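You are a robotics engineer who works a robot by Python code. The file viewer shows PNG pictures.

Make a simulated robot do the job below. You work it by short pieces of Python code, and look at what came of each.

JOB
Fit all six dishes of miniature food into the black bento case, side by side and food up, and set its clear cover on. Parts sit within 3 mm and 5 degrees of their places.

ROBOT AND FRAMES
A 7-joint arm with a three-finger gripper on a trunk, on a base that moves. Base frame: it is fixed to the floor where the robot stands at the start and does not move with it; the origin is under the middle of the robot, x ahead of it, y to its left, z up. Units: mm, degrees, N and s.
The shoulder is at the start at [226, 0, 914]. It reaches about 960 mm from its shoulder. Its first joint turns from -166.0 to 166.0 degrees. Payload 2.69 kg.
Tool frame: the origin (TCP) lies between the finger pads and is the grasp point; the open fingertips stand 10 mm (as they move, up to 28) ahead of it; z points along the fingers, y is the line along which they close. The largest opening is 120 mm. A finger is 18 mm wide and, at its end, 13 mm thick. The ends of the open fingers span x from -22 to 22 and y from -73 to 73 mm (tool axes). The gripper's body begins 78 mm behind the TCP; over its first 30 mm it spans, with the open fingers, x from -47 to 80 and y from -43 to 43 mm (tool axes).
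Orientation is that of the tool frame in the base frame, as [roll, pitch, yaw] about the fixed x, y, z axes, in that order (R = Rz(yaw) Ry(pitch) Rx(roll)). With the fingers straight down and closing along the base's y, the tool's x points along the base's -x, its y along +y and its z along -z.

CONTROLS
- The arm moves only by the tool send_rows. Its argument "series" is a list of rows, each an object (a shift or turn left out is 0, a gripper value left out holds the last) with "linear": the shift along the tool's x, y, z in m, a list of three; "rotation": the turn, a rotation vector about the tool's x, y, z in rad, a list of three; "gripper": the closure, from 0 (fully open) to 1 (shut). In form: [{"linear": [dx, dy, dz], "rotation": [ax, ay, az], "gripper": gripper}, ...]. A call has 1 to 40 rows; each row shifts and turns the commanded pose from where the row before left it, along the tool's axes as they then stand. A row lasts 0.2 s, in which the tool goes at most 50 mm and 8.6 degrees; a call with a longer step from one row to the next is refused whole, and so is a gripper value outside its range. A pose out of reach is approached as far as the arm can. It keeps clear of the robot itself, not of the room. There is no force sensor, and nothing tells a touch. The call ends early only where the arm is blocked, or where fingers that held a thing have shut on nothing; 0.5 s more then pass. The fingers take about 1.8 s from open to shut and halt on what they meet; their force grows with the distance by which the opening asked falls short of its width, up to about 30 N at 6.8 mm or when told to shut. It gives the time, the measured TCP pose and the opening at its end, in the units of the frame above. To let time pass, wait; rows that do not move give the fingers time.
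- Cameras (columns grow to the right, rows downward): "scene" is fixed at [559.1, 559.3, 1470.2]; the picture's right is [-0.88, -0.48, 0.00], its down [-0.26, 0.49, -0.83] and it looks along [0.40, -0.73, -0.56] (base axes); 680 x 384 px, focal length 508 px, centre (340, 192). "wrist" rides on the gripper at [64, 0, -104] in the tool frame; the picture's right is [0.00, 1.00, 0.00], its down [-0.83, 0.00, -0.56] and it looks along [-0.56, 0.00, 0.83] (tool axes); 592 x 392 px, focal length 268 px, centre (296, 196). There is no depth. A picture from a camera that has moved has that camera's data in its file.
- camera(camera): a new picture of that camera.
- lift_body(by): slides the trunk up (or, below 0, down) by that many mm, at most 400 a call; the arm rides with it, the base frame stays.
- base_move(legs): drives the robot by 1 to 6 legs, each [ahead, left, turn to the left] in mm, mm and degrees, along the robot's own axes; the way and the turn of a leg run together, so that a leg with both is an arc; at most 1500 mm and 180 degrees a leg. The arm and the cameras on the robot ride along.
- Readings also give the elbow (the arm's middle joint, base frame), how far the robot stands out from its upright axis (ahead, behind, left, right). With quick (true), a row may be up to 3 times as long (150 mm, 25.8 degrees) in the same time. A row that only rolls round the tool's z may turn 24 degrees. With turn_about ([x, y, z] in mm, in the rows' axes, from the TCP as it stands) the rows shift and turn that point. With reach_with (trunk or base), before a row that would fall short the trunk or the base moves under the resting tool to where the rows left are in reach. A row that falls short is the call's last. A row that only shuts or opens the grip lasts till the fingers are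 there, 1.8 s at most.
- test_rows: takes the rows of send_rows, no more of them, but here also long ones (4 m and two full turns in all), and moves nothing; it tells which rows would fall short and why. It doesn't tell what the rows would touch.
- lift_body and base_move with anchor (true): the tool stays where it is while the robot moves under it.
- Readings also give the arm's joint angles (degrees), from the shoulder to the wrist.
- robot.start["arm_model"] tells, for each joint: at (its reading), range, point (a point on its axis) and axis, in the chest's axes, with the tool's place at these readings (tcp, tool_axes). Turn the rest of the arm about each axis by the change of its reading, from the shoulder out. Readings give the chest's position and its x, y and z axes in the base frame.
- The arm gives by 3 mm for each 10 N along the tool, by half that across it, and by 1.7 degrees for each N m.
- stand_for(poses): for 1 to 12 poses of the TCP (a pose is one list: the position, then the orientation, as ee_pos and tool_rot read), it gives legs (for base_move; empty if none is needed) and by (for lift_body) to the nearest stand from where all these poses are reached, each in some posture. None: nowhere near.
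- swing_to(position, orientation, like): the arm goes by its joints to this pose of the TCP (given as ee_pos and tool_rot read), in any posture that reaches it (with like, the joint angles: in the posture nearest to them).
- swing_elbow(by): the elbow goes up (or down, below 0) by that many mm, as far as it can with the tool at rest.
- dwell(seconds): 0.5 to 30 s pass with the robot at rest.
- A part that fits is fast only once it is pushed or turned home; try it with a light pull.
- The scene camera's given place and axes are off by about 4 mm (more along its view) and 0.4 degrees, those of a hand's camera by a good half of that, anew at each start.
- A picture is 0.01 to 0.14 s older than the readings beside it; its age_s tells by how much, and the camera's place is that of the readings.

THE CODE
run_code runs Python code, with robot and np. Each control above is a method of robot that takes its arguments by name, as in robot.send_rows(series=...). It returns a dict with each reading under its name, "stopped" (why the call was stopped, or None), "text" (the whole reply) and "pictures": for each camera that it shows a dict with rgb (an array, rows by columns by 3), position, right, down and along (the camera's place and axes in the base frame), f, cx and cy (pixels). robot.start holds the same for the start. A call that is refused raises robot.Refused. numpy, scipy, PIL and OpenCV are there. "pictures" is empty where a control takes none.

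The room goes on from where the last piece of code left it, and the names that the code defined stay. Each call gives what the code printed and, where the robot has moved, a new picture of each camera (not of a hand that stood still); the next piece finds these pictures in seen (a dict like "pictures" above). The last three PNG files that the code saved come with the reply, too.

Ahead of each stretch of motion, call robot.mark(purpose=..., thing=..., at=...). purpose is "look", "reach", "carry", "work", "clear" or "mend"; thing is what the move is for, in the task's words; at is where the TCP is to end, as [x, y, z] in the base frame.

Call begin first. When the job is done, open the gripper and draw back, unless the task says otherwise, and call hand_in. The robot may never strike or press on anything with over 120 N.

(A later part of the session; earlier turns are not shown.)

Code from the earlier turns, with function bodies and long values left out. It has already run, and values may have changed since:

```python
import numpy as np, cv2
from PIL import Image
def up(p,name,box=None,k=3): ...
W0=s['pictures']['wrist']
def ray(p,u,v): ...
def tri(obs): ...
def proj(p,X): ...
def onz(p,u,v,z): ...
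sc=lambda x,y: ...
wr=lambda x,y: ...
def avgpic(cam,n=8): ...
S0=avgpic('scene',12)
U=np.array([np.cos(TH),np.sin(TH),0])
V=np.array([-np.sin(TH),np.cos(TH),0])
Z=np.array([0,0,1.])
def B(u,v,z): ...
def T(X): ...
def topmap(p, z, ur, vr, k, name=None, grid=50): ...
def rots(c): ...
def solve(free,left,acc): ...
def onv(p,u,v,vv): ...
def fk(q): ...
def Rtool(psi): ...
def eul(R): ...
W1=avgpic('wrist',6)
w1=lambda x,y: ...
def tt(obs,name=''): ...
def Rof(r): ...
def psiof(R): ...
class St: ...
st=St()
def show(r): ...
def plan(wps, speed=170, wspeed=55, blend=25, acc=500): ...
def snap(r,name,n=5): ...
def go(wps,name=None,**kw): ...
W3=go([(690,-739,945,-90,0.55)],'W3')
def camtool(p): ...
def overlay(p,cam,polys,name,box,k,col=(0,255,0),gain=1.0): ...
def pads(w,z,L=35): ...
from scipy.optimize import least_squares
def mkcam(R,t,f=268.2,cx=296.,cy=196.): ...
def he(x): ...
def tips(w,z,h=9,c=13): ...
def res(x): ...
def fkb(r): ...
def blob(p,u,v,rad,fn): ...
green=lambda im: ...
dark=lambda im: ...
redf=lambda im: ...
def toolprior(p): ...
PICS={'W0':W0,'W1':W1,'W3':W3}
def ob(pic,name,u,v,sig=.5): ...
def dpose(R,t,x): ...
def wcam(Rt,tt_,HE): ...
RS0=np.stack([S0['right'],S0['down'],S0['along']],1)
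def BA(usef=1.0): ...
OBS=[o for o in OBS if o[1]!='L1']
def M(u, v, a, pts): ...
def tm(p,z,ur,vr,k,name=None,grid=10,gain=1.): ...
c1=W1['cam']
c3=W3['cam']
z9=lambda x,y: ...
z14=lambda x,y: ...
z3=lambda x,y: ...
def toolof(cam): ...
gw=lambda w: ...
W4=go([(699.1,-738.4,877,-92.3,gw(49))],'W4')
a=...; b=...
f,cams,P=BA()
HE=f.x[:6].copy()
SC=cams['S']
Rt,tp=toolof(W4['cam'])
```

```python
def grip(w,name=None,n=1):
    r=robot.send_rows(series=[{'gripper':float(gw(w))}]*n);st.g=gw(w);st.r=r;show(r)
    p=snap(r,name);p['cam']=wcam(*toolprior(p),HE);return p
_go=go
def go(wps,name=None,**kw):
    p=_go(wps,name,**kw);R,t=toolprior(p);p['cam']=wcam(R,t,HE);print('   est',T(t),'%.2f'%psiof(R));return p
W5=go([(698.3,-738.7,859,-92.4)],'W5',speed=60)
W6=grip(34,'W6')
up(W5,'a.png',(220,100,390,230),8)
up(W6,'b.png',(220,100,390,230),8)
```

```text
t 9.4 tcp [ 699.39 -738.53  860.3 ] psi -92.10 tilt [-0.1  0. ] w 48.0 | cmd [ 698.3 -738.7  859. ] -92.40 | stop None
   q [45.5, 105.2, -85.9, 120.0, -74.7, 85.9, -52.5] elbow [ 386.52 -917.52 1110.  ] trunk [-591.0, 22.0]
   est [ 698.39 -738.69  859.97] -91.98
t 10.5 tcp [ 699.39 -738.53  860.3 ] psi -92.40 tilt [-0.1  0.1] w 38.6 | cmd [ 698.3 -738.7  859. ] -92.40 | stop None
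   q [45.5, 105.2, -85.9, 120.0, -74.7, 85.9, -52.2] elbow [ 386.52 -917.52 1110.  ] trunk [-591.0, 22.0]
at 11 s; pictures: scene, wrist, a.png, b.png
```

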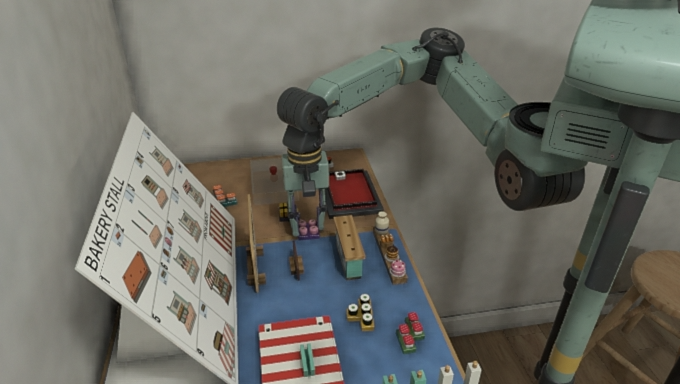

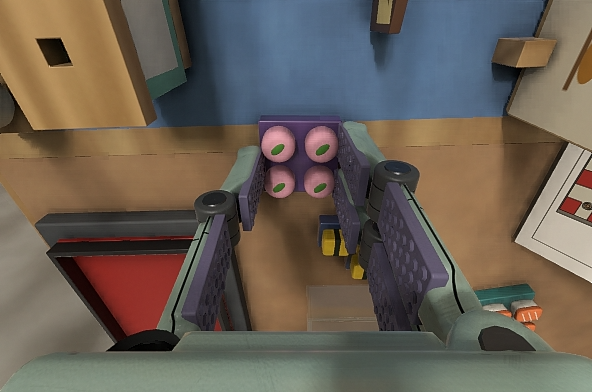

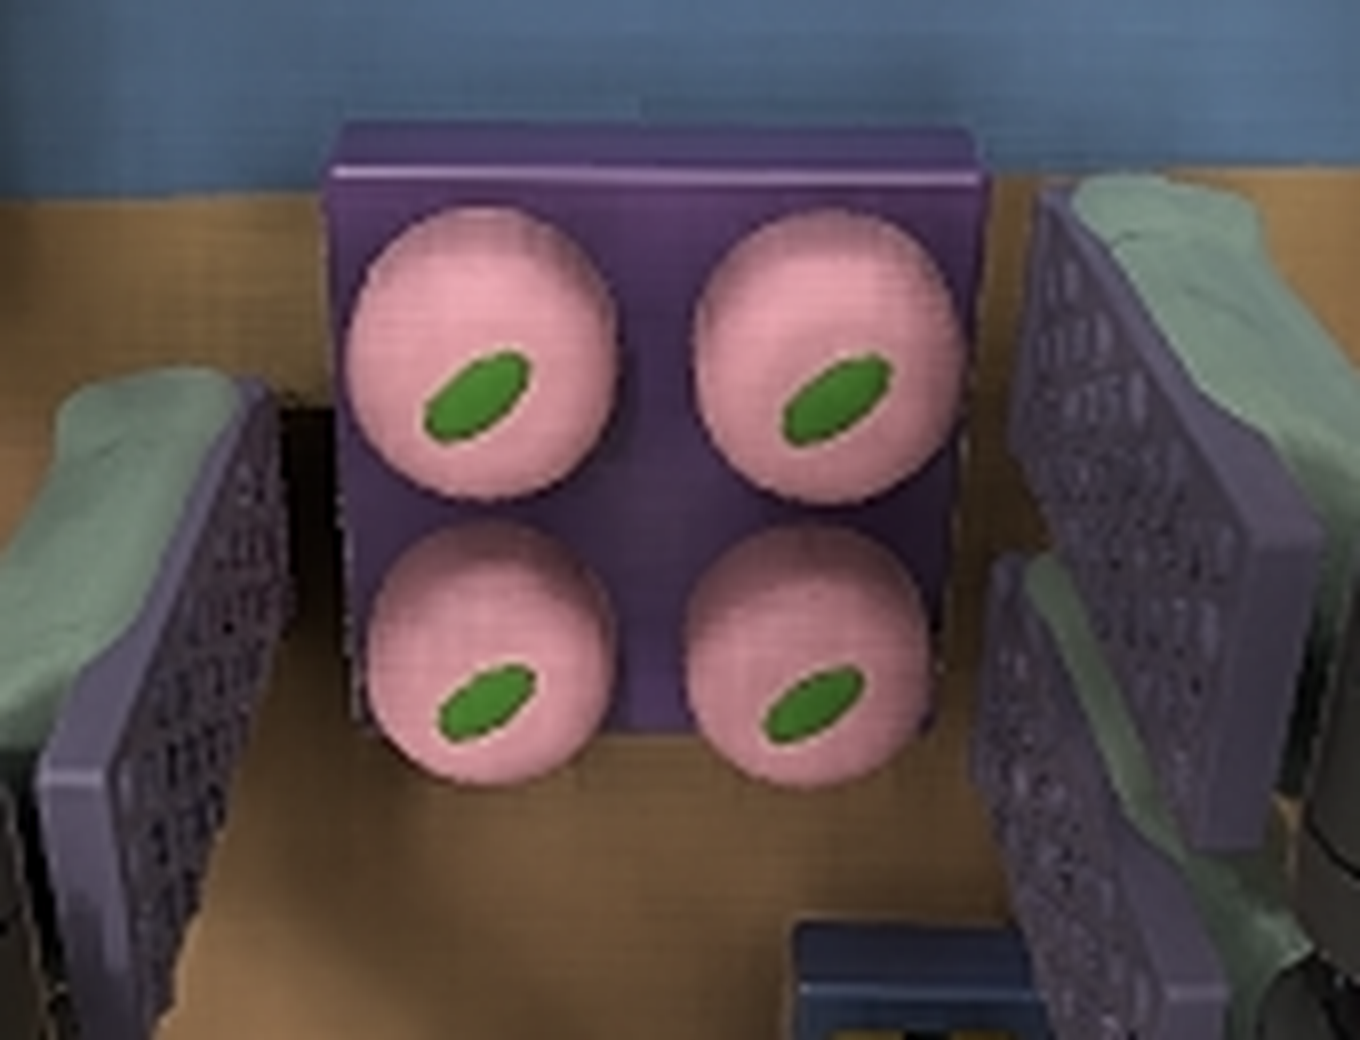

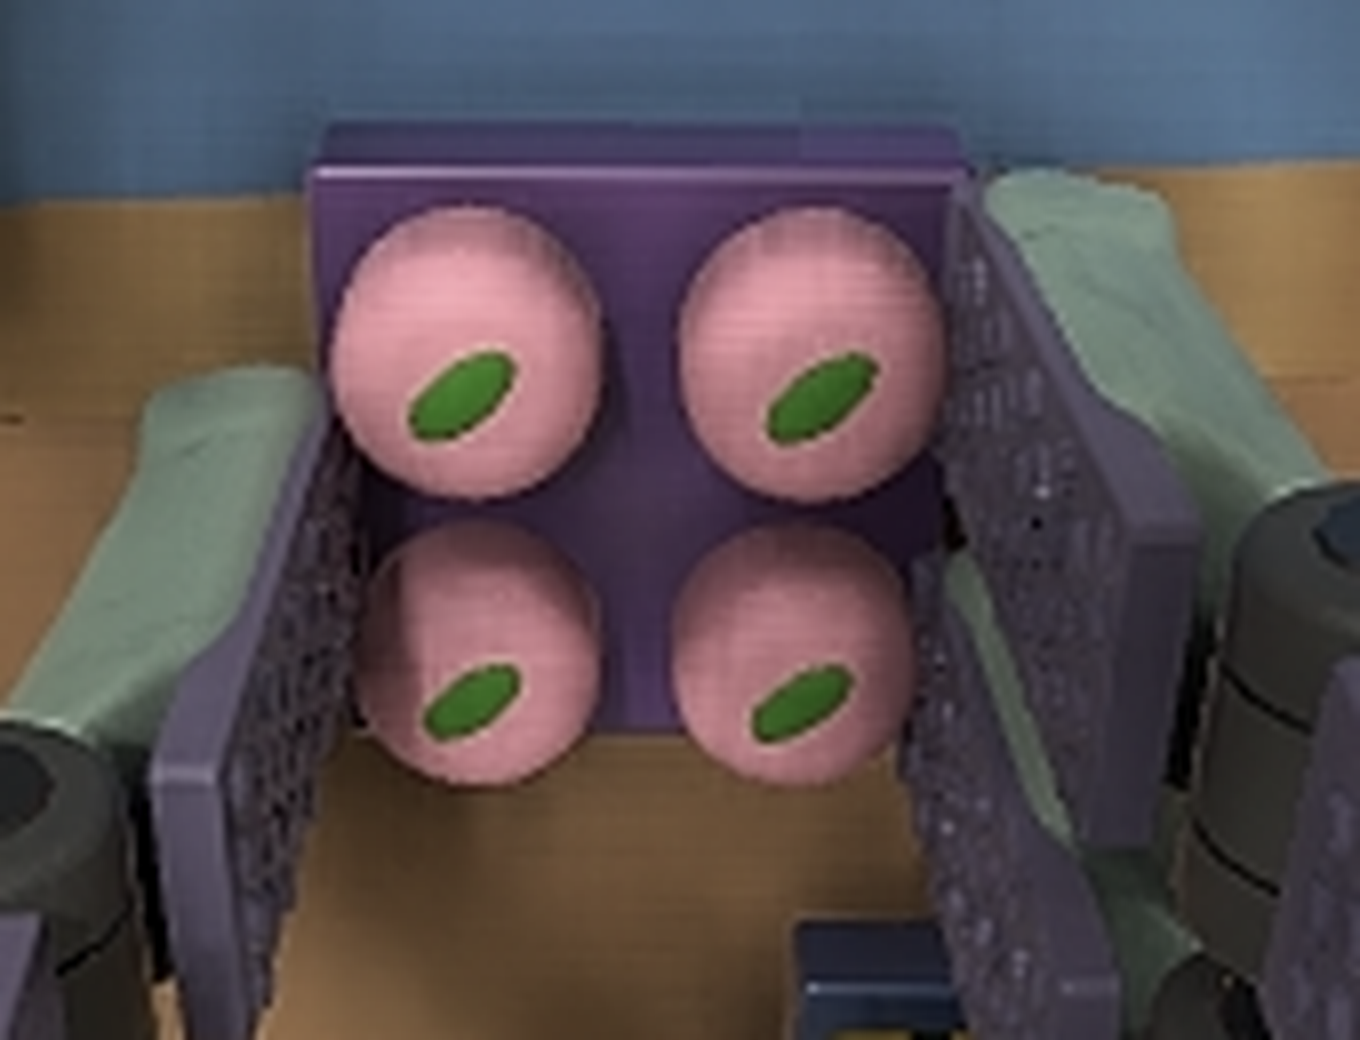

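```python
CTL=mkcam(*he(HE))
def leaves(p,guess):
    return [blob(p,u,v,10,dark) for u,v in guess]
g6=[(220+x/8,100+y/8) for x,y in [(462,396),(472,704),(822,399),(802,705)]]
for p in (W5,W6):
    lv=leaves(p,g6);Q=np.array([onz(CTL,u,v,19.6) for u,v in lv]);print(Q[:,:2].ravel(),Q.mean(0))
robot.mark(purpose='carry',thing='purple square dish of miniature food',at=[float(x) for x in B(566,-902,876)])
W7=go([(698.3,-738.7,905),(600,-861,905,-90.5),(566.2,-902.2,891,-90.1)],'W7',speed=130,blend=18)
up(W7,'a.png',None,3)
up(W7,'b.png',(210,90,420,240),8)
```

```text
[ 11.01 -10.26 -11.86 -10.3   10.76  11.81 -12.13  12.49] [-0.56  0.94 19.6 ]
[ 10.99 -11.25 -11.4  -15.7   10.62  11.27 -12.34  13.73] [-0.53 -0.49 19.6 ]
t 13.2 tcp [ 566.02 -901.64  893.7 ] psi -90.00 tilt [ 0.2 -0.3] w 38.6 | cmd [ 566.2 -902.2  891. ] -90.10 | stop None
   q [75.0, 101.0, -78.3, 119.7, -74.9, 94.3, -82.6] elbow [ 204.73 -910.18 1091.8 ] trunk [-591.0, 22.0]
   est [ 566.   -901.69  892.99] -89.97
at 13 s; pictures: scene, wrist, a.png, b.png
```

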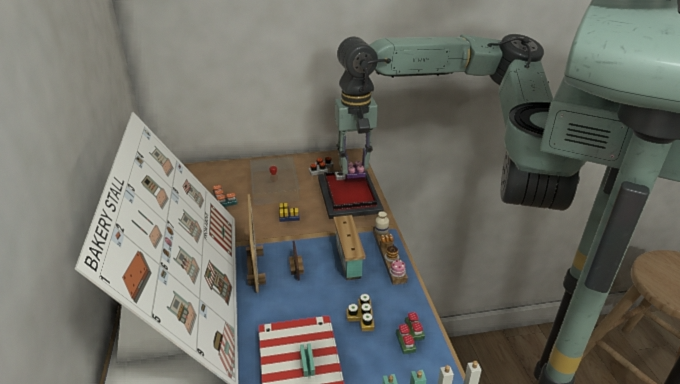

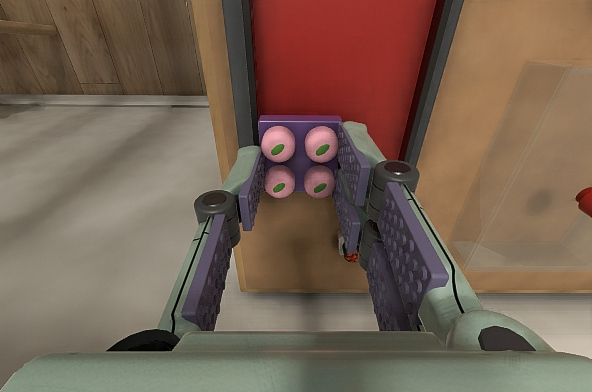

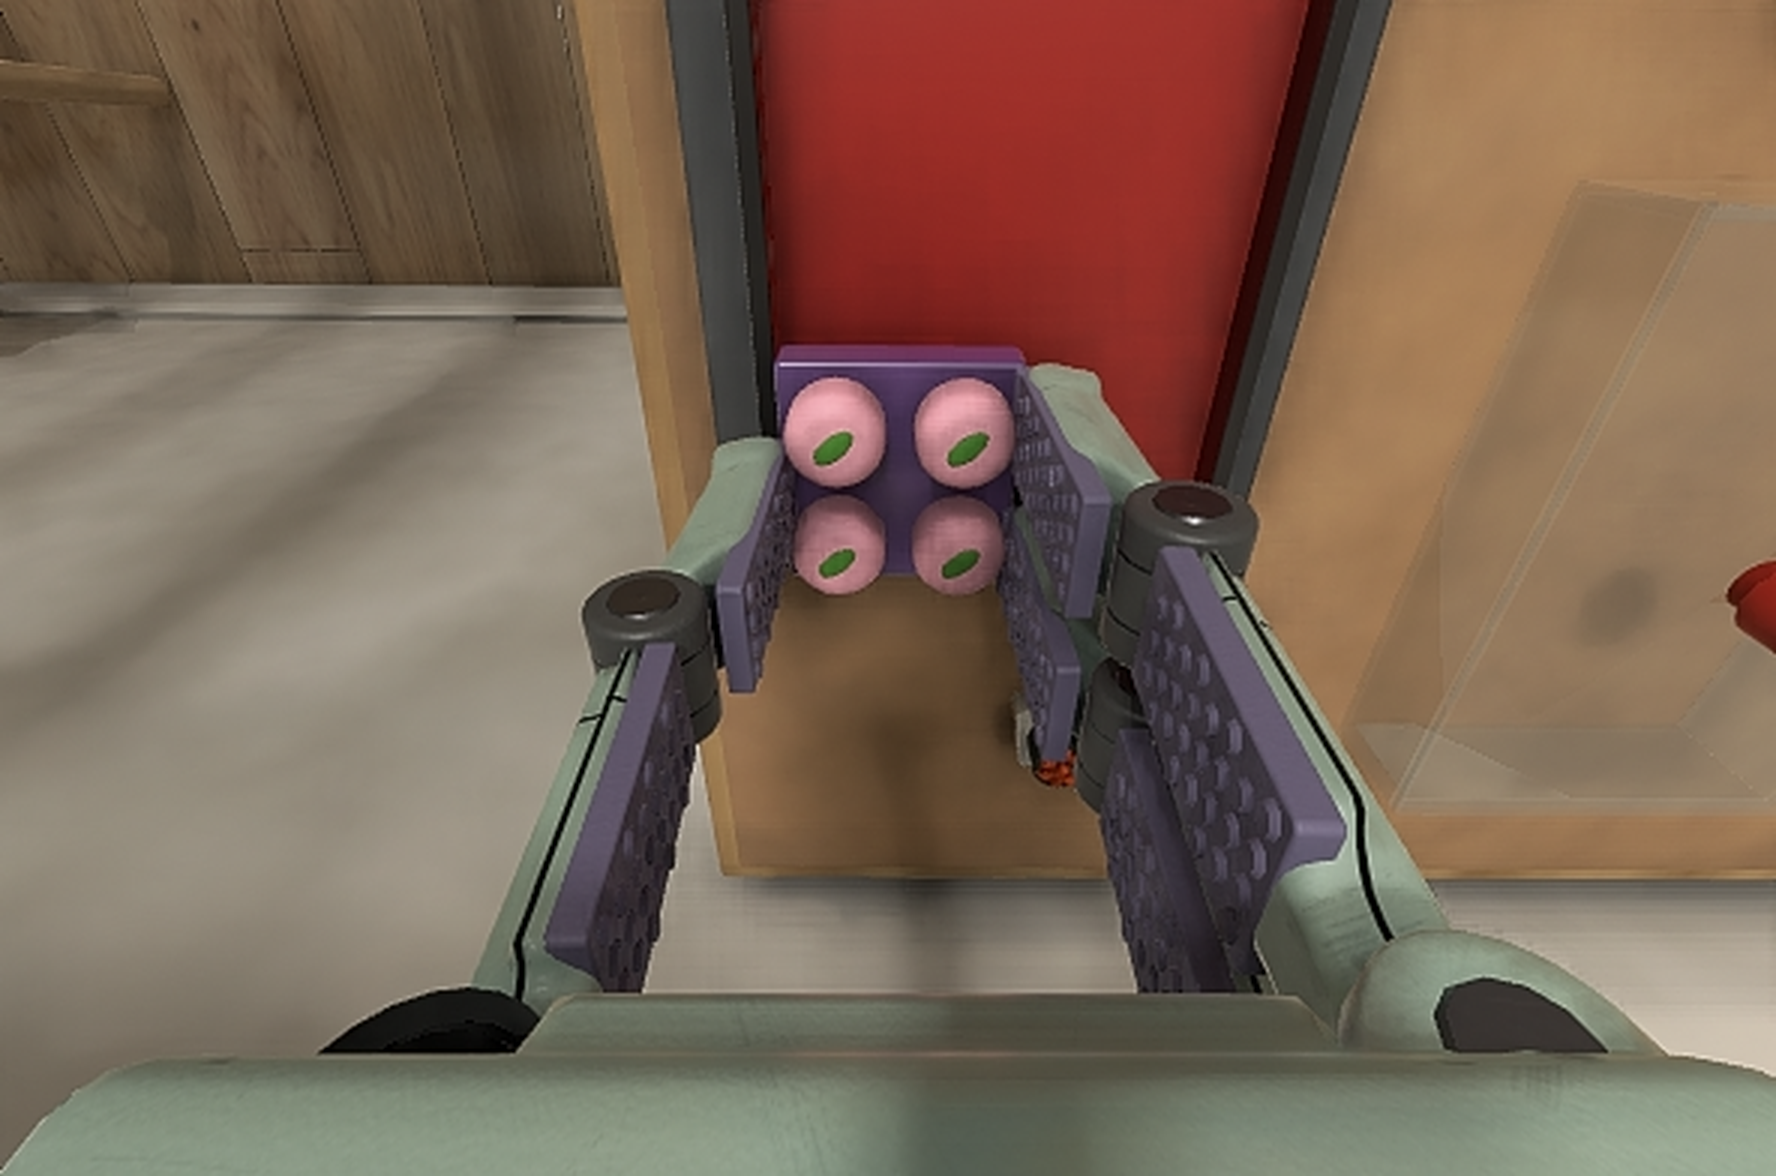

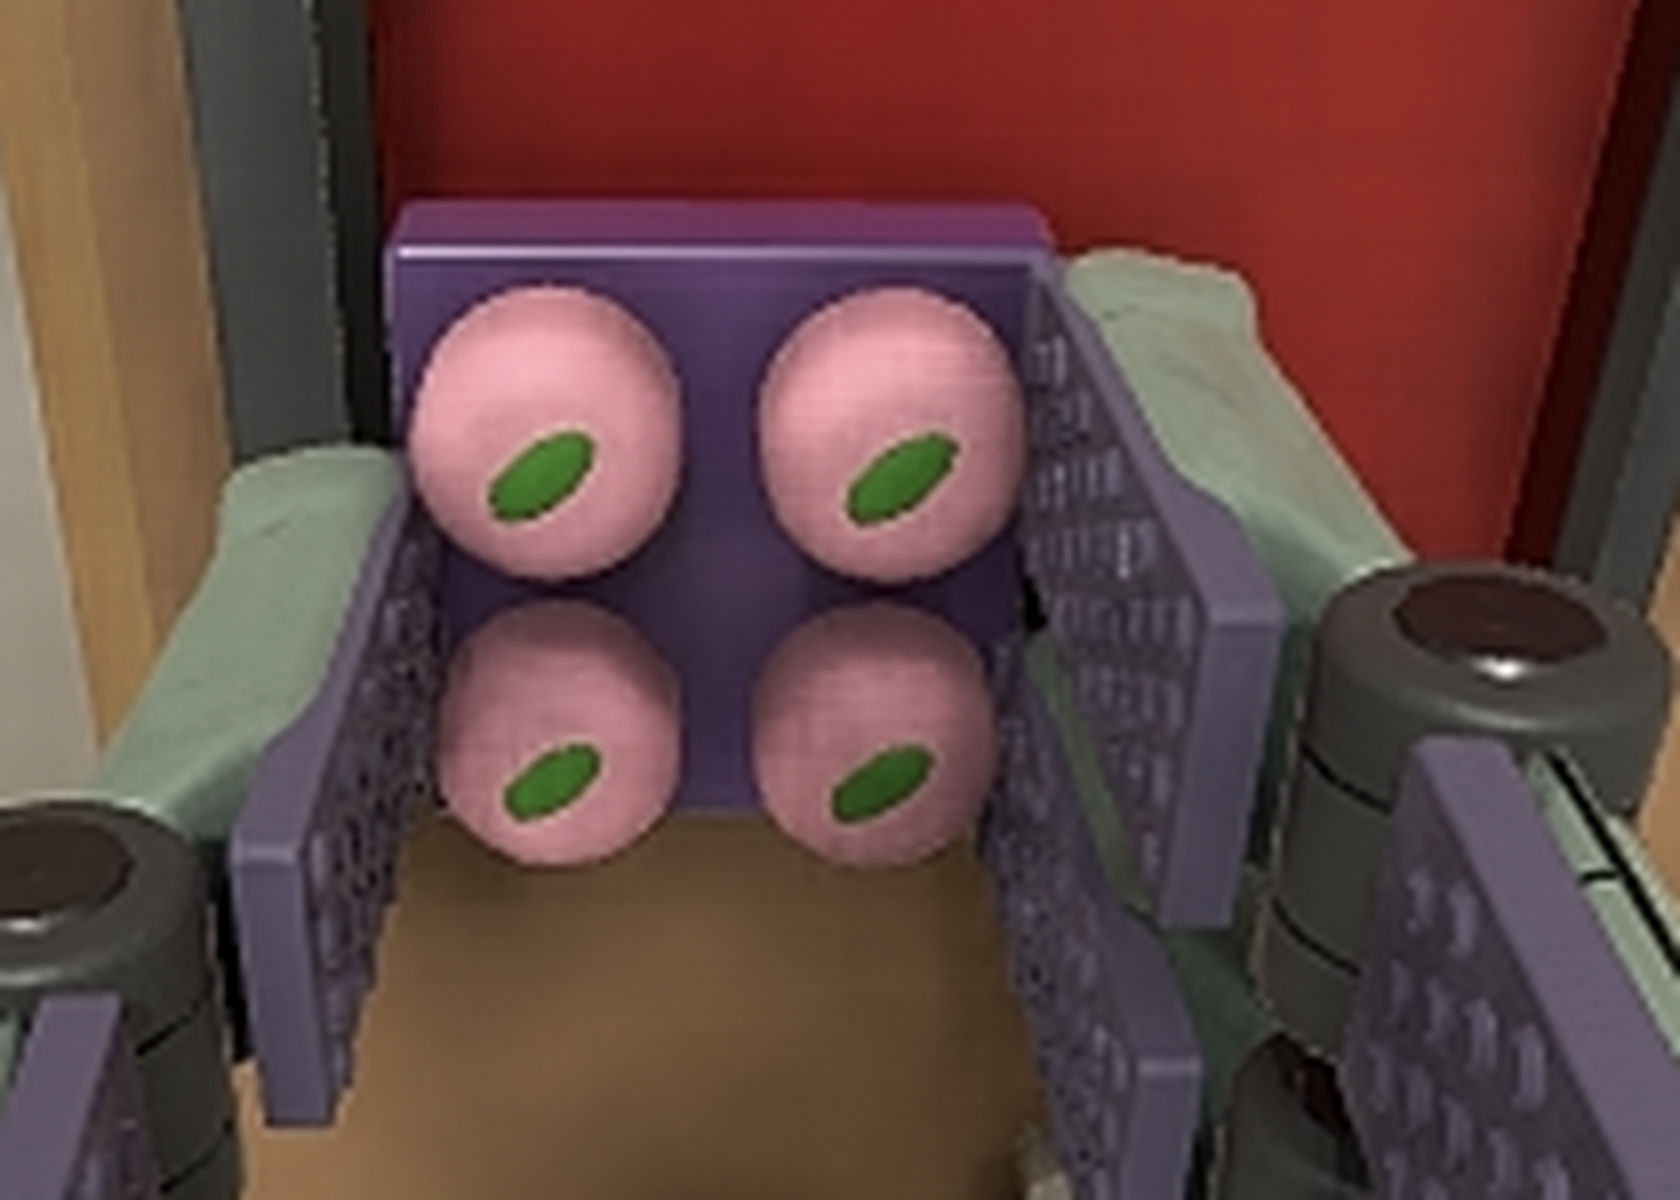

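```python
import time
from scipy.ndimage import map_coordinates,gaussian_filter1d
ztip=lambda w:np.interp(w,[0,20,39,54,70,90,119.8],[27.3,28,27.8,27.0,25,21,10])
def boxpts(x,y,z): return np.array([(a,b,c) for a in x for b in y for c in z],float)
def gmask(p):
    w=p['r']['gripper_width'];z=ztip(w);m=np.zeros((392,592),np.uint8)
    def hull(P): cv2.fillConvexPoly(m,cv2.convexHull(np.round(proj(CTL,P)).astype(np.int32)),1)
    for sg,xr in((-1,(-10,10)),(1,(-23,23))):
        hull(boxpts(xr,(sg*w/2,sg*(w/2+14)),(z,z-46)))
        K=boxpts((xr[0]-2,xr[1]+2),(sg*(w/2+1),sg*(w/2+19)),(z-40,z-58));hull(K)
        hull(np.r_[K,boxpts(xr,(sg*16,sg*40),(-76,))])
    m[325:]=1;m[305:,440:540]=1
    for P in p.get('held',[]): hull(P)
    return cv2.dilate(m,np.ones((7,7),np.uint8))>0
def occluded(cam,X,boxes):
    o=cam['position'];out=np.zeros(len(X),bool)
    for (u,v,a,lo,hi) in boxes:
        Rm=np.stack([M(0,0,a,[1,0,0]),M(0,0,a,[0,1,0]),Z],1);c=B(u,v,0)
        x=(X-c)@Rm;d=(o-c)@Rm-x;d[np.abs(d)<1e-9]=1e-9
        t0=(np.array(lo)-x)/d;t1=(np.array(hi)-x)/d
        tn=np.minimum(t0,t1).max(1);tf=np.maximum(t0,t1).min(1)
        out|=(tf>np.maximum(tn,0))&(tn<1)
    return out
def findedge(p,cam,A,Bp,boxes=(),rng=2.5,ch=None,thr=6,trim=2.0,mask=None):
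    L=np.linalg.norm(Bp-A);n=max(3,int(L/2));t=np.linspace(trim/L,1-trim/L,n);X=A+(Bp-A)*t[:,None]
    ok=((X-cam['position'])@cam['along']>20)&~occluded(cam,X,boxes)
    q=proj(cam,X);H,Wd=p['rgb'].shape[:2]
    ok&=(q[:,0]>4)&(q[:,0]<Wd-4)&(q[:,1]>4)&(q[:,1]<H-4)
    if ok.sum()<2: return np.zeros((0,2))
    q=q[ok];d=q[-1]-q[0];d/=np.linalg.norm(d);nn=np.array([-d[1],d[0]])
    if mask is not None: q=q[~mask[q[:,1].astype(int),q[:,0].astype(int)]]
    ss=np.arange(-rng-1,rng+1.01,.25);out=[]
    im=p['rgb'] if ch is None else ch(p['rgb'])[...,None]
    for c in q:
        pts=c+ss[:,None,None]*nn+np.array([-1.5,-.5,.5,1.5])[None,:,None]*d-.5
        pr=np.stack([map_coordinates(im[...,k].astype(np.float32),[pts[...,1],pts[...,0]],order=1).mean(1) for k in range(im.shape[2])],1)
        g=np.linalg.norm(gaussian_filter1d(pr,2,axis=0,order=1),axis=1)*4
        gw_=g*np.exp(-.5*(ss/rng)**2);lm=[i for i in range(3,len(ss)-3) if g[i]>=g[i-1] and g[i]>g[i+1]]
        if not lm: continue
        i=max(lm,key=lambda i:gw_[i])
        if g[i]<thr: continue
        out.append(c+nn*(ss[i]+.25*.5*(g[i-1]-g[i+1])/(g[i-1]-2*g[i]+g[i+1])))
    return np.array(out).reshape(-1,2)
def linedist(cam,A,Bp,pts):
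    n=np.cross(A-cam['position'],Bp-cam['position']);l=np.array([n@cam['right'],n@cam['down'],n@cam['along']*cam['f']])
    return (l[0]*(pts[:,0]-cam['cx'])+l[1]*(pts[:,1]-cam['cy'])+l[2])/np.hypot(l[0],l[1])
G=dict(cu=587.3,cv=-858.4,ca=0.,a=66.6,b=44.5,zf=834.,zt=843.,pa=82.,pb=60.5,zp=830.,zT=818.2,sh=10.7,zs=844.)
GS=dict(cu=3,cv=3,ca=1,a=1,b=1,zf=2,zt=2,pa=3,pb=3,zp=2,zT=1,sh=.5,zs=1);G0=dict(G)
def rect(g,cx,cy,a,b,z):
    c=M(g['cu'],g['cv'],g['ca'],[(cx-a,cy-b,z),(cx+a,cy-b,z),(cx+a,cy+b,z),(cx-a,cy+b,z)])
    return [(c[i],c[(i+1)%4]) for i in range(4)]
def cedges(g):
    E={}
    for nm,args in dict(fl=(0,0,g['a'],g['b'],g['zf']),it=(0,0,g['a'],g['b'],g['zt']),pt=(0,0,g['pa'],g['pb'],g['zp']),pb=(0,0,g['pa'],g['pb'],g['zT']),st=(55,11,g['sh'],g['sh'],g['zs']),sb=(55,11,g['sh'],g['sh'],g['zf'])).items():
        for i,e in enumerate(rect(g,*args)): E[nm+str(i)]=e
    return E
def facing(cam,e):
    n=np.cross(e[1]-e[0],Z);d=cam['position']-e[0];return (n@d)/np.linalg.norm(n)/abs(d[2])
def measure_case(p,rng=2.0):
    cam=p['cam'];E=cedges(G);out=[];m=gmask(p) if 'r' in p else None
    c=(G['cu'],G['cv'],G['ca']);soy=[c+((41.5,-2.5,830),(68,24.5,846))];body=[c+((-73,-51,828),(73,51,845))];oth=list(p.get('boxes',[]))
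    for i in range(4):
        i=str(i)
        if facing(cam,E['it'+i])>0: lst=[('it'+i,soy,redf)]
        elif facing(cam,E['it'+i])<-.25: lst=[('fl'+i,soy,redf),('it'+i,soy,lambda im:im[...,1])]
        else: lst=[]
        lst.append((('pb' if facing(cam,E['pt'+i])>0 else 'pt')+i,body,lambda im:im[...,0]-im[...,2]))
        if facing(cam,E['st'+i])<0: lst.append(('st'+i,[],lambda im:im[...,1]))
        elif i!='1': lst.append(('sb'+i,[],redf))
        for k,bx,ch in lst:
            pts=findedge(p,cam,*E[k],boxes=bx+oth,rng=rng,ch=ch,mask=m,trim=2.5 if k[0]=='s' else 8)
            if len(pts)>=4: out.append((k,pts))
    p['em']=out;return out
def BA2(verbose=True):
    global HE,SC,CTL,P
    names=sorted({o[1] for o in OBS});pn=list(PICS);pri={k:toolprior(PICS[k]) for k in pn};gk=list(G)
    X0=[P[n] if n in P else tri([((S0 if o[0]=='S' else PICS[o[0]])['cam'],o[2],o[3]) for o in OBS if o[1]==n])[0] for n in names]
    n0=16+6*len(pn);n1=n0+len(gk)
    def unpack(x):
        cams={k:wcam(*dpose(*pri[k],x[16+6*i:22+6*i]),x[:6]) for i,k in enumerate(pn)}
        cams['S']=mkcam(*dpose(RS0,S0['position'],x[10:16]),507.5,340.,192.)
        return cams,dict(zip(gk,x[n0:n1])),x[n1:].reshape(-1,3)
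    grp={k:[o for o in OBS if o[0]==k] for k in pn+['S']};grp={k:(np.array([names.index(o[1]) for o in v]),np.array([o[2:5] for o in v])) for k,v in grp.items() if v}
    def rs(x):
        cams,g,PP=unpack(x);rf=res(x);rf[:24]*=0.6;E=cedges(g)
        o=[rf,x[10:13]/4,x[13:16]/.4,[(g[k]-G0[k])/GS[k] for k in gk]]
        for i,k in enumerate(pn):
            o+=[x[16+6*i:19+6*i]/.45,x[19+6*i:22+6*i]/.06]
            for e,pts in PICS[k].get('em',[]): o.append(linedist(cams[k],*E[e],pts)/(.22*np.sqrt(len(pts)/2)))
        for k,(ix,a) in grp.items(): o.append(((proj(cams[k],PP[ix])-a[:,:2])/a[:,2:]).ravel())
        return np.concatenate(o)
    f=least_squares(rs,np.r_[HE,10,27,9,13,np.zeros(6+6*len(pn)),[G[k] for k in gk],np.ravel(X0)],loss='soft_l1',f_scale=1.5,ftol=1e-5)
    sd=np.sqrt(np.diag(np.linalg.pinv(f.jac.T@f.jac)))
    cams,g,PP=unpack(f.x);G.update(g);HE=f.x[:6].copy();SC=S0['cam']=cams['S'];CTL=mkcam(*he(HE));P=dict(zip(names,PP));E=cedges(G)
    for k in pn: PICS[k]['cam']=cams[k]
    if verbose:
        print('HE',f.x[:10],sd[:6],'cost',f.cost);print({k:(round(float(G[k]),2),round(float(sd[n0+i]),2)) for i,k in enumerate(gk)})
        for i,k in enumerate(pn):
            Rt,tp=toolof(cams[k]);print(k,T(tp),'%.2f'%psiof(Rt),f.x[16+6*i:22+6*i],{e:round(float(np.median(linedist(cams[k],*E[e],pts))),2) for e,pts in PICS[k].get('em',[])})
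W7['held']=[boxpts((-22,21),(-22.5,21),(20,42))]
PICS.update(W5=W5,W7=W7)
gb=lambda im:im[...,1]-im[...,2]
lv=[blob(W5,u+2,v,10,green) for u,v in g6]
for n,q in zip(('O1','O2','O3','O4'),lv): ob('W5',n,*q,.15)
ob('W7','S1',1056/3,772/3,.8)
for n,a in [('cv1',dict(W7=(1581,180),W4=(912,809),W3=(926,661),W1=(914,646)))]:
    for k,q in a.items(): ob(k,n,q[0]/3,q[1]/3,.7)
t0=time.time()
for it in range(2):
    for k in ('W1','W3','W4','W5','W7'): measure_case(PICS[k],2.5 if it==0 else 1.5)
    BA2(it==1)
print(time.time()-t0)
def showfit(p,name,box,k,extra=[],gain=1.5):
    im=overlay(p,p['cam'],[np.linspace(*cedges(G)[e],2) for e in cedges(G) if e[:2] in('it','fl','st')]+extra,None,box,k,gain=gain)
    for e,pts in p.get('em',[]):
        for q in pts: cv2.circle(im,tuple(int(x) for x in (q-box[:2])*k),1,(0,255,255),-1)
    Image.fromarray(im).save(name)
showfit(W7,'a.png',(200,0,480,220),6);showfit(W1,'b.png',(175,85,335,235),9);showfit(W3,'c.png',(100,135,280,300),8)
```

```text
HE [ 0.54 -2.23  1.97  0.07  0.31 -0.12 10.04 27.33  8.88 12.79] [0.21 0.25 0.42 0.09 0.07 0.06] cost 44.88670222943533
{'cu': (587.08, 0.32), 'cv': (-859.08, 0.43), 'ca': (-0.31, 0.09), 'a': (66.68, 0.17), 'b': (44.58, 0.12), 'zf': (834.31, 0.49), 'zt': (843.65, 0.47), 'pa': (82.05, 0.31), 'pb': (60.24, 0.16), 'zp': (829.8, 0.51), 'zT': (818.49, 0.58), 'sh': (10.19, 0.18), 'zs': (844.22, 0.59)}
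W0 [ 394.12 -304.54 1064.56] -38.91 [-0.06 -0.15  0.01 -0.02  0.   -0.02] {}
W1 [ 535.86 -739.12 1065.33] -39.01 [-0.41  0.16  0.3   0.    0.01 -0.01] {'it0': 0.01, 'pb0': 0.01, 'sb0': -0.15, 'fl1': 0.22, 'it1': -0.16, 'st1': 0.01, 'fl2': 0.25, 'it2': -0.2, 'pt2': -0.1, 'st2': -0.02, 'it3': -0.08, 'pb3': 0.02, 'sb3': 0.11}
W3 [ 688.75 -739.35  944.18] -89.81 [ 0.43 -0.62  0.07  0.    0.01  0.07] {'fl0': -0.03, 'it0': -0.01, 'pt0': 0.02, 'it2': -0.05, 'pb2': -0.09, 'it3': 0.02, 'pb3': 0.07}
W4 [ 699.76 -738.42  876.84] -92.03 [ 0.17  0.22 -0.22 -0.01 -0.02 -0.01] {'fl0': -0.06, 'it0': -0.02, 'pt0': 0.11, 'pb2': 0.09, 'it3': 0.07, 'pb3': 0.0}
W5 [ 698.27 -738.6   859.96] -92.04 [-0.15 -0.   -0.01  0.03  0.   -0.06] {'fl0': -0.02, 'it0': 0.07, 'pt0': -0.07, 'pb2': 0.01, 'it3': -0.02, 'pb3': -0.08}
W7 [ 566.21 -901.48  892.74] -89.95 [ 0.03  0.29 -0.26  0.01 -0.    0.02] {'pt0': 0.02, 'fl2': -0.02, 'it2': 0.06, 'pt2': -0.04}
3.4047036170959473
at 13 s; pictures: a.png, b.png, c.png
```

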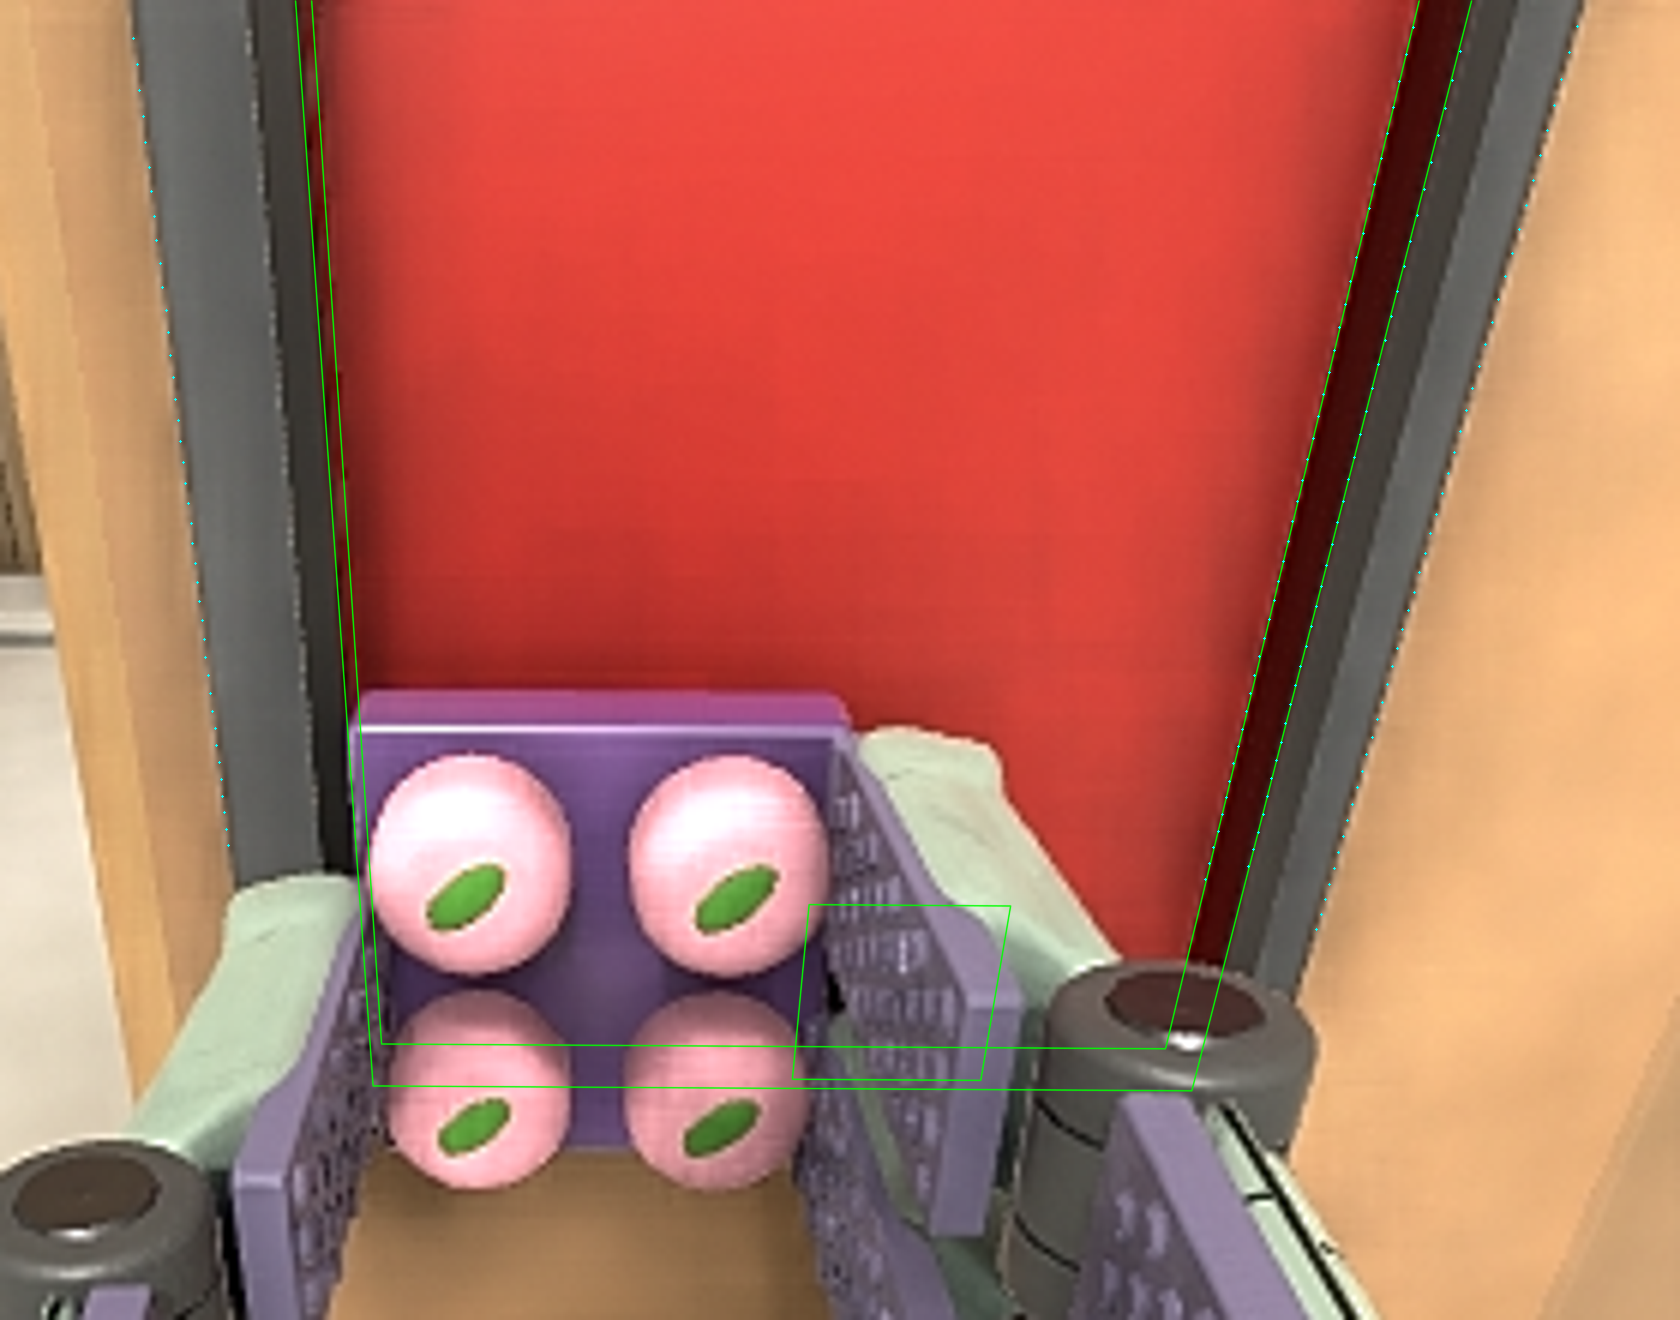

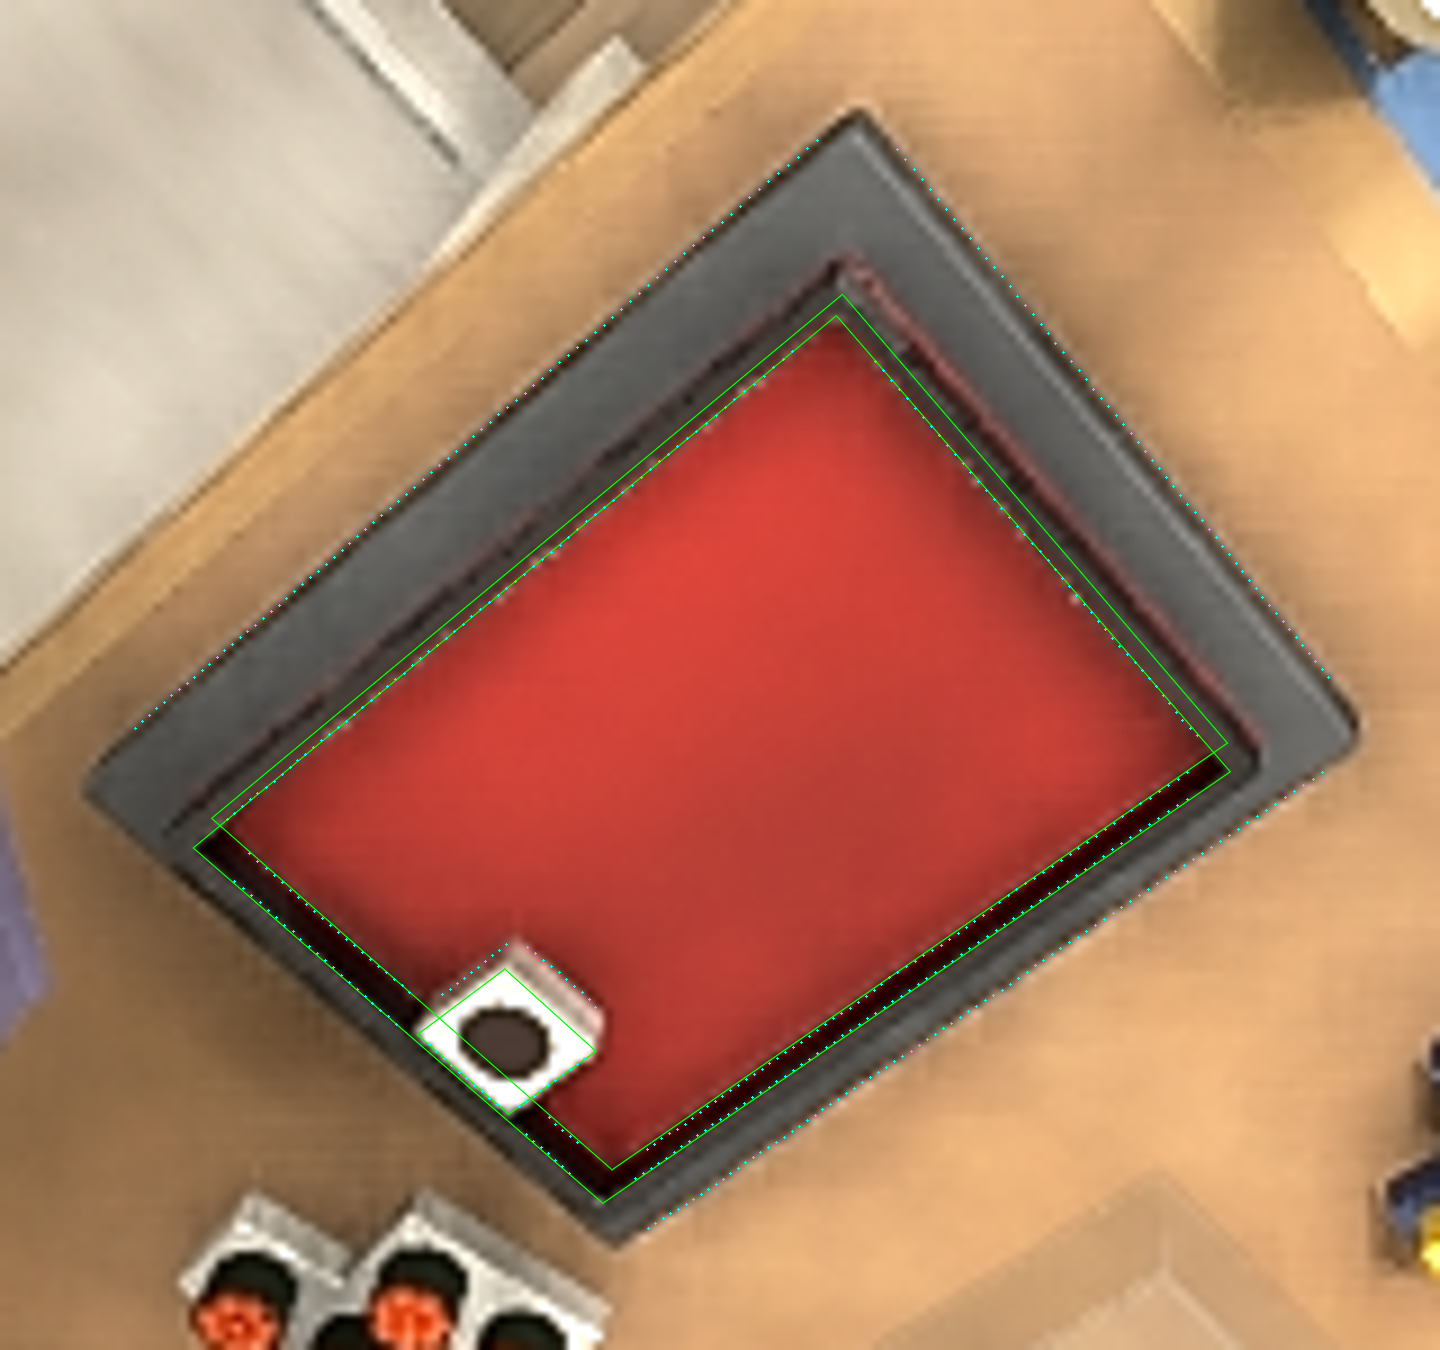

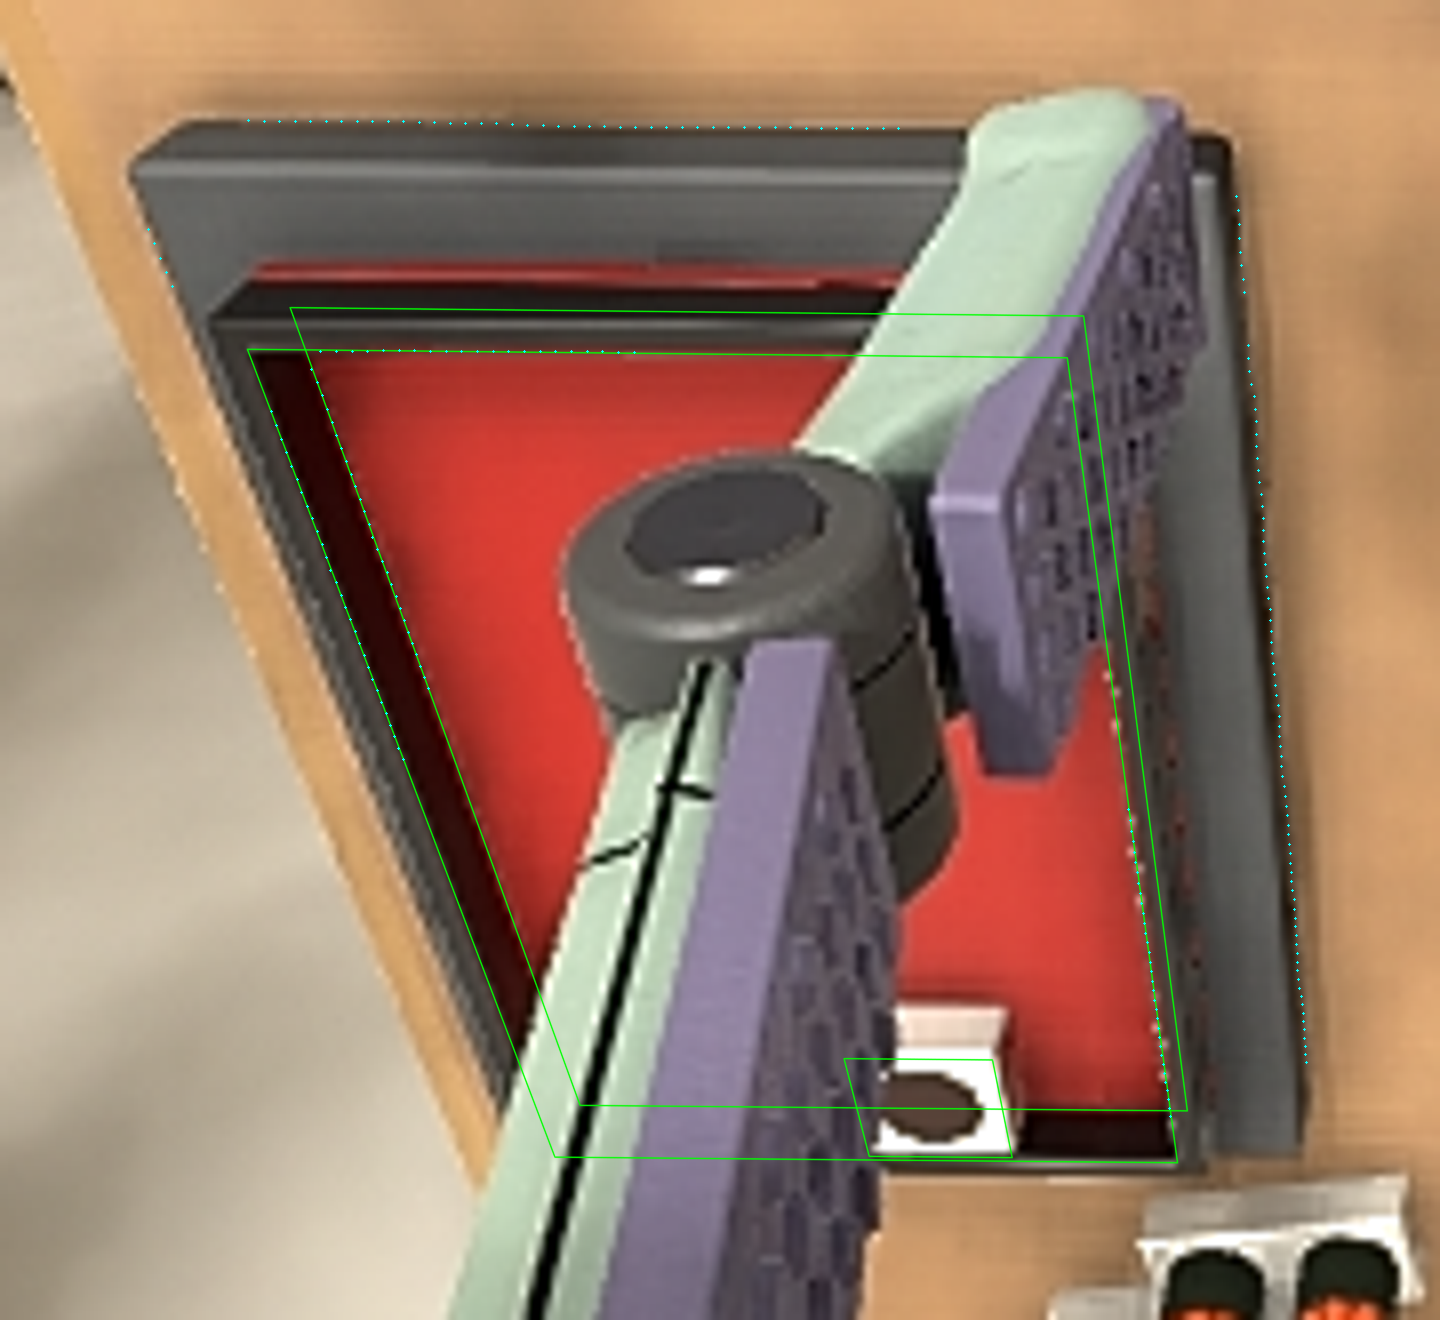

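```python
def C(X):
    d=np.asarray(X,float)-B(G['cu'],G['cv'],0)
    return np.stack([d@M(0,0,G['ca'],[1,0,0]),d@M(0,0,G['ca'],[0,1,0]),d[...,2]],-1)
def Cw(x,y,z): return T(M(G['cu'],G['cv'],G['ca'],[x,y,z]))
cell=lambda i,j:np.array([22*i-55.,22*j-33.])
def rigid2(A,Bq):
    A=np.asarray(A,float);Bq=np.asarray(Bq,float);a=A-A.mean(0);b=Bq-Bq.mean(0)
    ang=np.arctan2((a[:,0]*b[:,1]-a[:,1]*b[:,0]).sum(),(a*b).sum());sc_=np.sqrt((b*b).sum()/(a*a).sum())
    return Bq.mean(0)-A.mean(0),round(np.degrees(ang),2),round(sc_,4)
print([T(P[n]) for n in ('O1','O2','O3','O4')])
Ocells=[cell(4,0),cell(5,0),cell(4,1),cell(5,1)]
def Opose(p,z=19.3):
    lv=[blob(p,u,v,10,green) for u,v in g6];Q=np.array([onz(CTL,u,v,z) for u,v in lv])
    Rt,tp=toolof(p['cam']);Xc=C((Q+[0,0,22])@Rt.T+tp)
    print('in hand',Q.mean(0),'bottom z',Xc[:,2].mean(),'off',rigid2(Ocells,Xc[:,:2]))
Opose(W6);Opose(W7)
```

```text
[array([ 688.33, -727.39,  839.58]), array([ 687.39, -749.6 ,  839.24]), array([ 710.32, -728.27,  839.72]), array([ 709.44, -750.33,  839.64])]
in hand [ 0.36 -0.29 19.3 ] bottom z 818.6298610832462 off (array([-165.82,  132.14]), np.float64(-2.12), np.float64(0.9941))
in hand [ 0.36 -0.28 19.3 ] bottom z 851.4347281418864 off (array([-1.66,  1.23]), np.float64(0.19), np.float64(0.994))
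at 13 s; pictures: none, as the robot has not moved
```

```python
def locate(p,held=None,boxes=None,verbose=True):
    if held is not None: p['held']=held
    if boxes is not None: p['boxes']=boxes
    R,t=toolprior(p);E=cedges(G);x=np.zeros(6);p['cam']=wcam(R,t,HE)
    for rng in (2.5,1.5):
        em=measure_case(p,rng)
        def rs(x):
            c=wcam(*dpose(R,t,x),HE)
            return np.concatenate([x[:3]/.45,x[3:]/.06]+[linedist(c,*E[e],pts)/(.22*np.sqrt(len(pts)/2)) for e,pts in em])
        x=least_squares(rs,x,loss='soft_l1').x;p['cam']=wcam(*dpose(R,t,x),HE)
    Rt,tp=toolof(p['cam'])
    if verbose: print('   loc',T(tp),'%.2f'%psiof(Rt),'tilt',np.degrees(T(Rt[:,2])[:2]),x,{e:round(float(np.median(linedist(p['cam'],*E[e],pts))),2) for e,pts in em})
def rel(du,dv,dz,dpsi=0,g=None):
    c=T(st.p);return (c[0]+du,c[1]+dv,c[2]+dz,st.psi+dpsi,g)
W8=go([rel(-1.4,-0.3,-5,-0.2)],'W8',speed=30)
locate(W8,W7['held']);Opose(W8,20.2)
```

```text
t 13.9 tcp [ 565.11 -902.45  888.4 ] psi -90.10 tilt [ 0.2 -0.3] w 38.6 | cmd [ 564.8 -902.5  886. ] -90.30 | stop None
   q [75.3, 100.6, -78.8, 120.1, -75.5, 94.0, -82.6] elbow [ 208.34 -913.35 1084.4 ] trunk [-591.0, 22.0]
   est [ 564.49 -902.77  887.88] -89.99
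   loc [ 564.54 -902.77  887.95] -89.97 tilt [ 0.19 -0.29] [ 0.04  0.03  0.06  0.   -0.01  0.02] {'pt0': 0.0, 'fl2': -0.01, 'it2': 0.04, 'pt2': -0.08}
in hand [-0.11 -0.27 20.2 ] bottom z 845.7471377315969 off (array([ 0.14, -0.43]), np.float64(0.17), np.float64(1.0011))
at 14 s; pictures: scene, wrist
```

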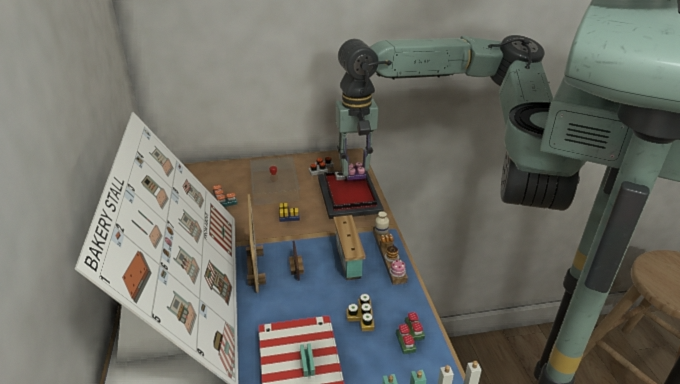

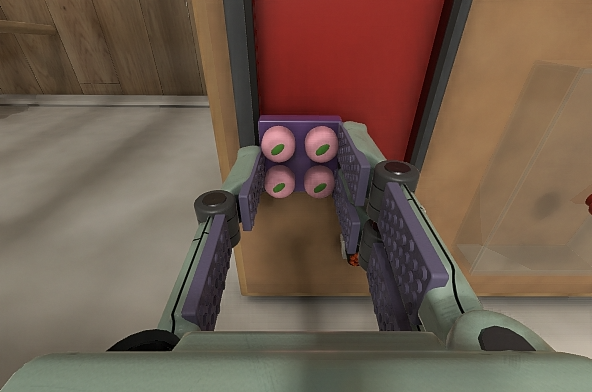

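```python
W9=go([rel(0.1,0,-11.8)],'W9',speed=25)
locate(W9,W7['held']);Opose(W9,20.2)
up(W9,'a.png',(210,90,420,240),8);up(W9['scene'],'b.png',(300,140,400,225),12)
```

```text
t 14.8 tcp [ 565.94 -901.58  877.  ] psi -90.10 tilt [ 0.2 -0.2] w 38.6 | cmd [ 564.9 -902.5  874.2] -90.30 | stop None
   q [75.4, 99.9, -80.1, 120.7, -76.7, 93.2, -82.5] elbow [ 201.5  -912.58 1080.5 ] trunk [-591.0, 22.0]
   est [ 564.91 -902.36  876.51] -90.00
   loc [ 564.27 -902.3   876.38] -89.98 tilt [ 0.22 -0.23] [-0.54 -0.35 -0.13 -0.01 -0.    0.02] {'pt0': -0.0, 'fl2': 0.0, 'it2': 0.06, 'pt2': -0.04}
in hand [-0.13 -0.27 20.2 ] bottom z 834.1777871847505 off (array([-0.37, -0.68]), np.float64(0.14), np.float64(1.0016))
at 15 s; pictures: scene, wrist, a.png, b.png
```

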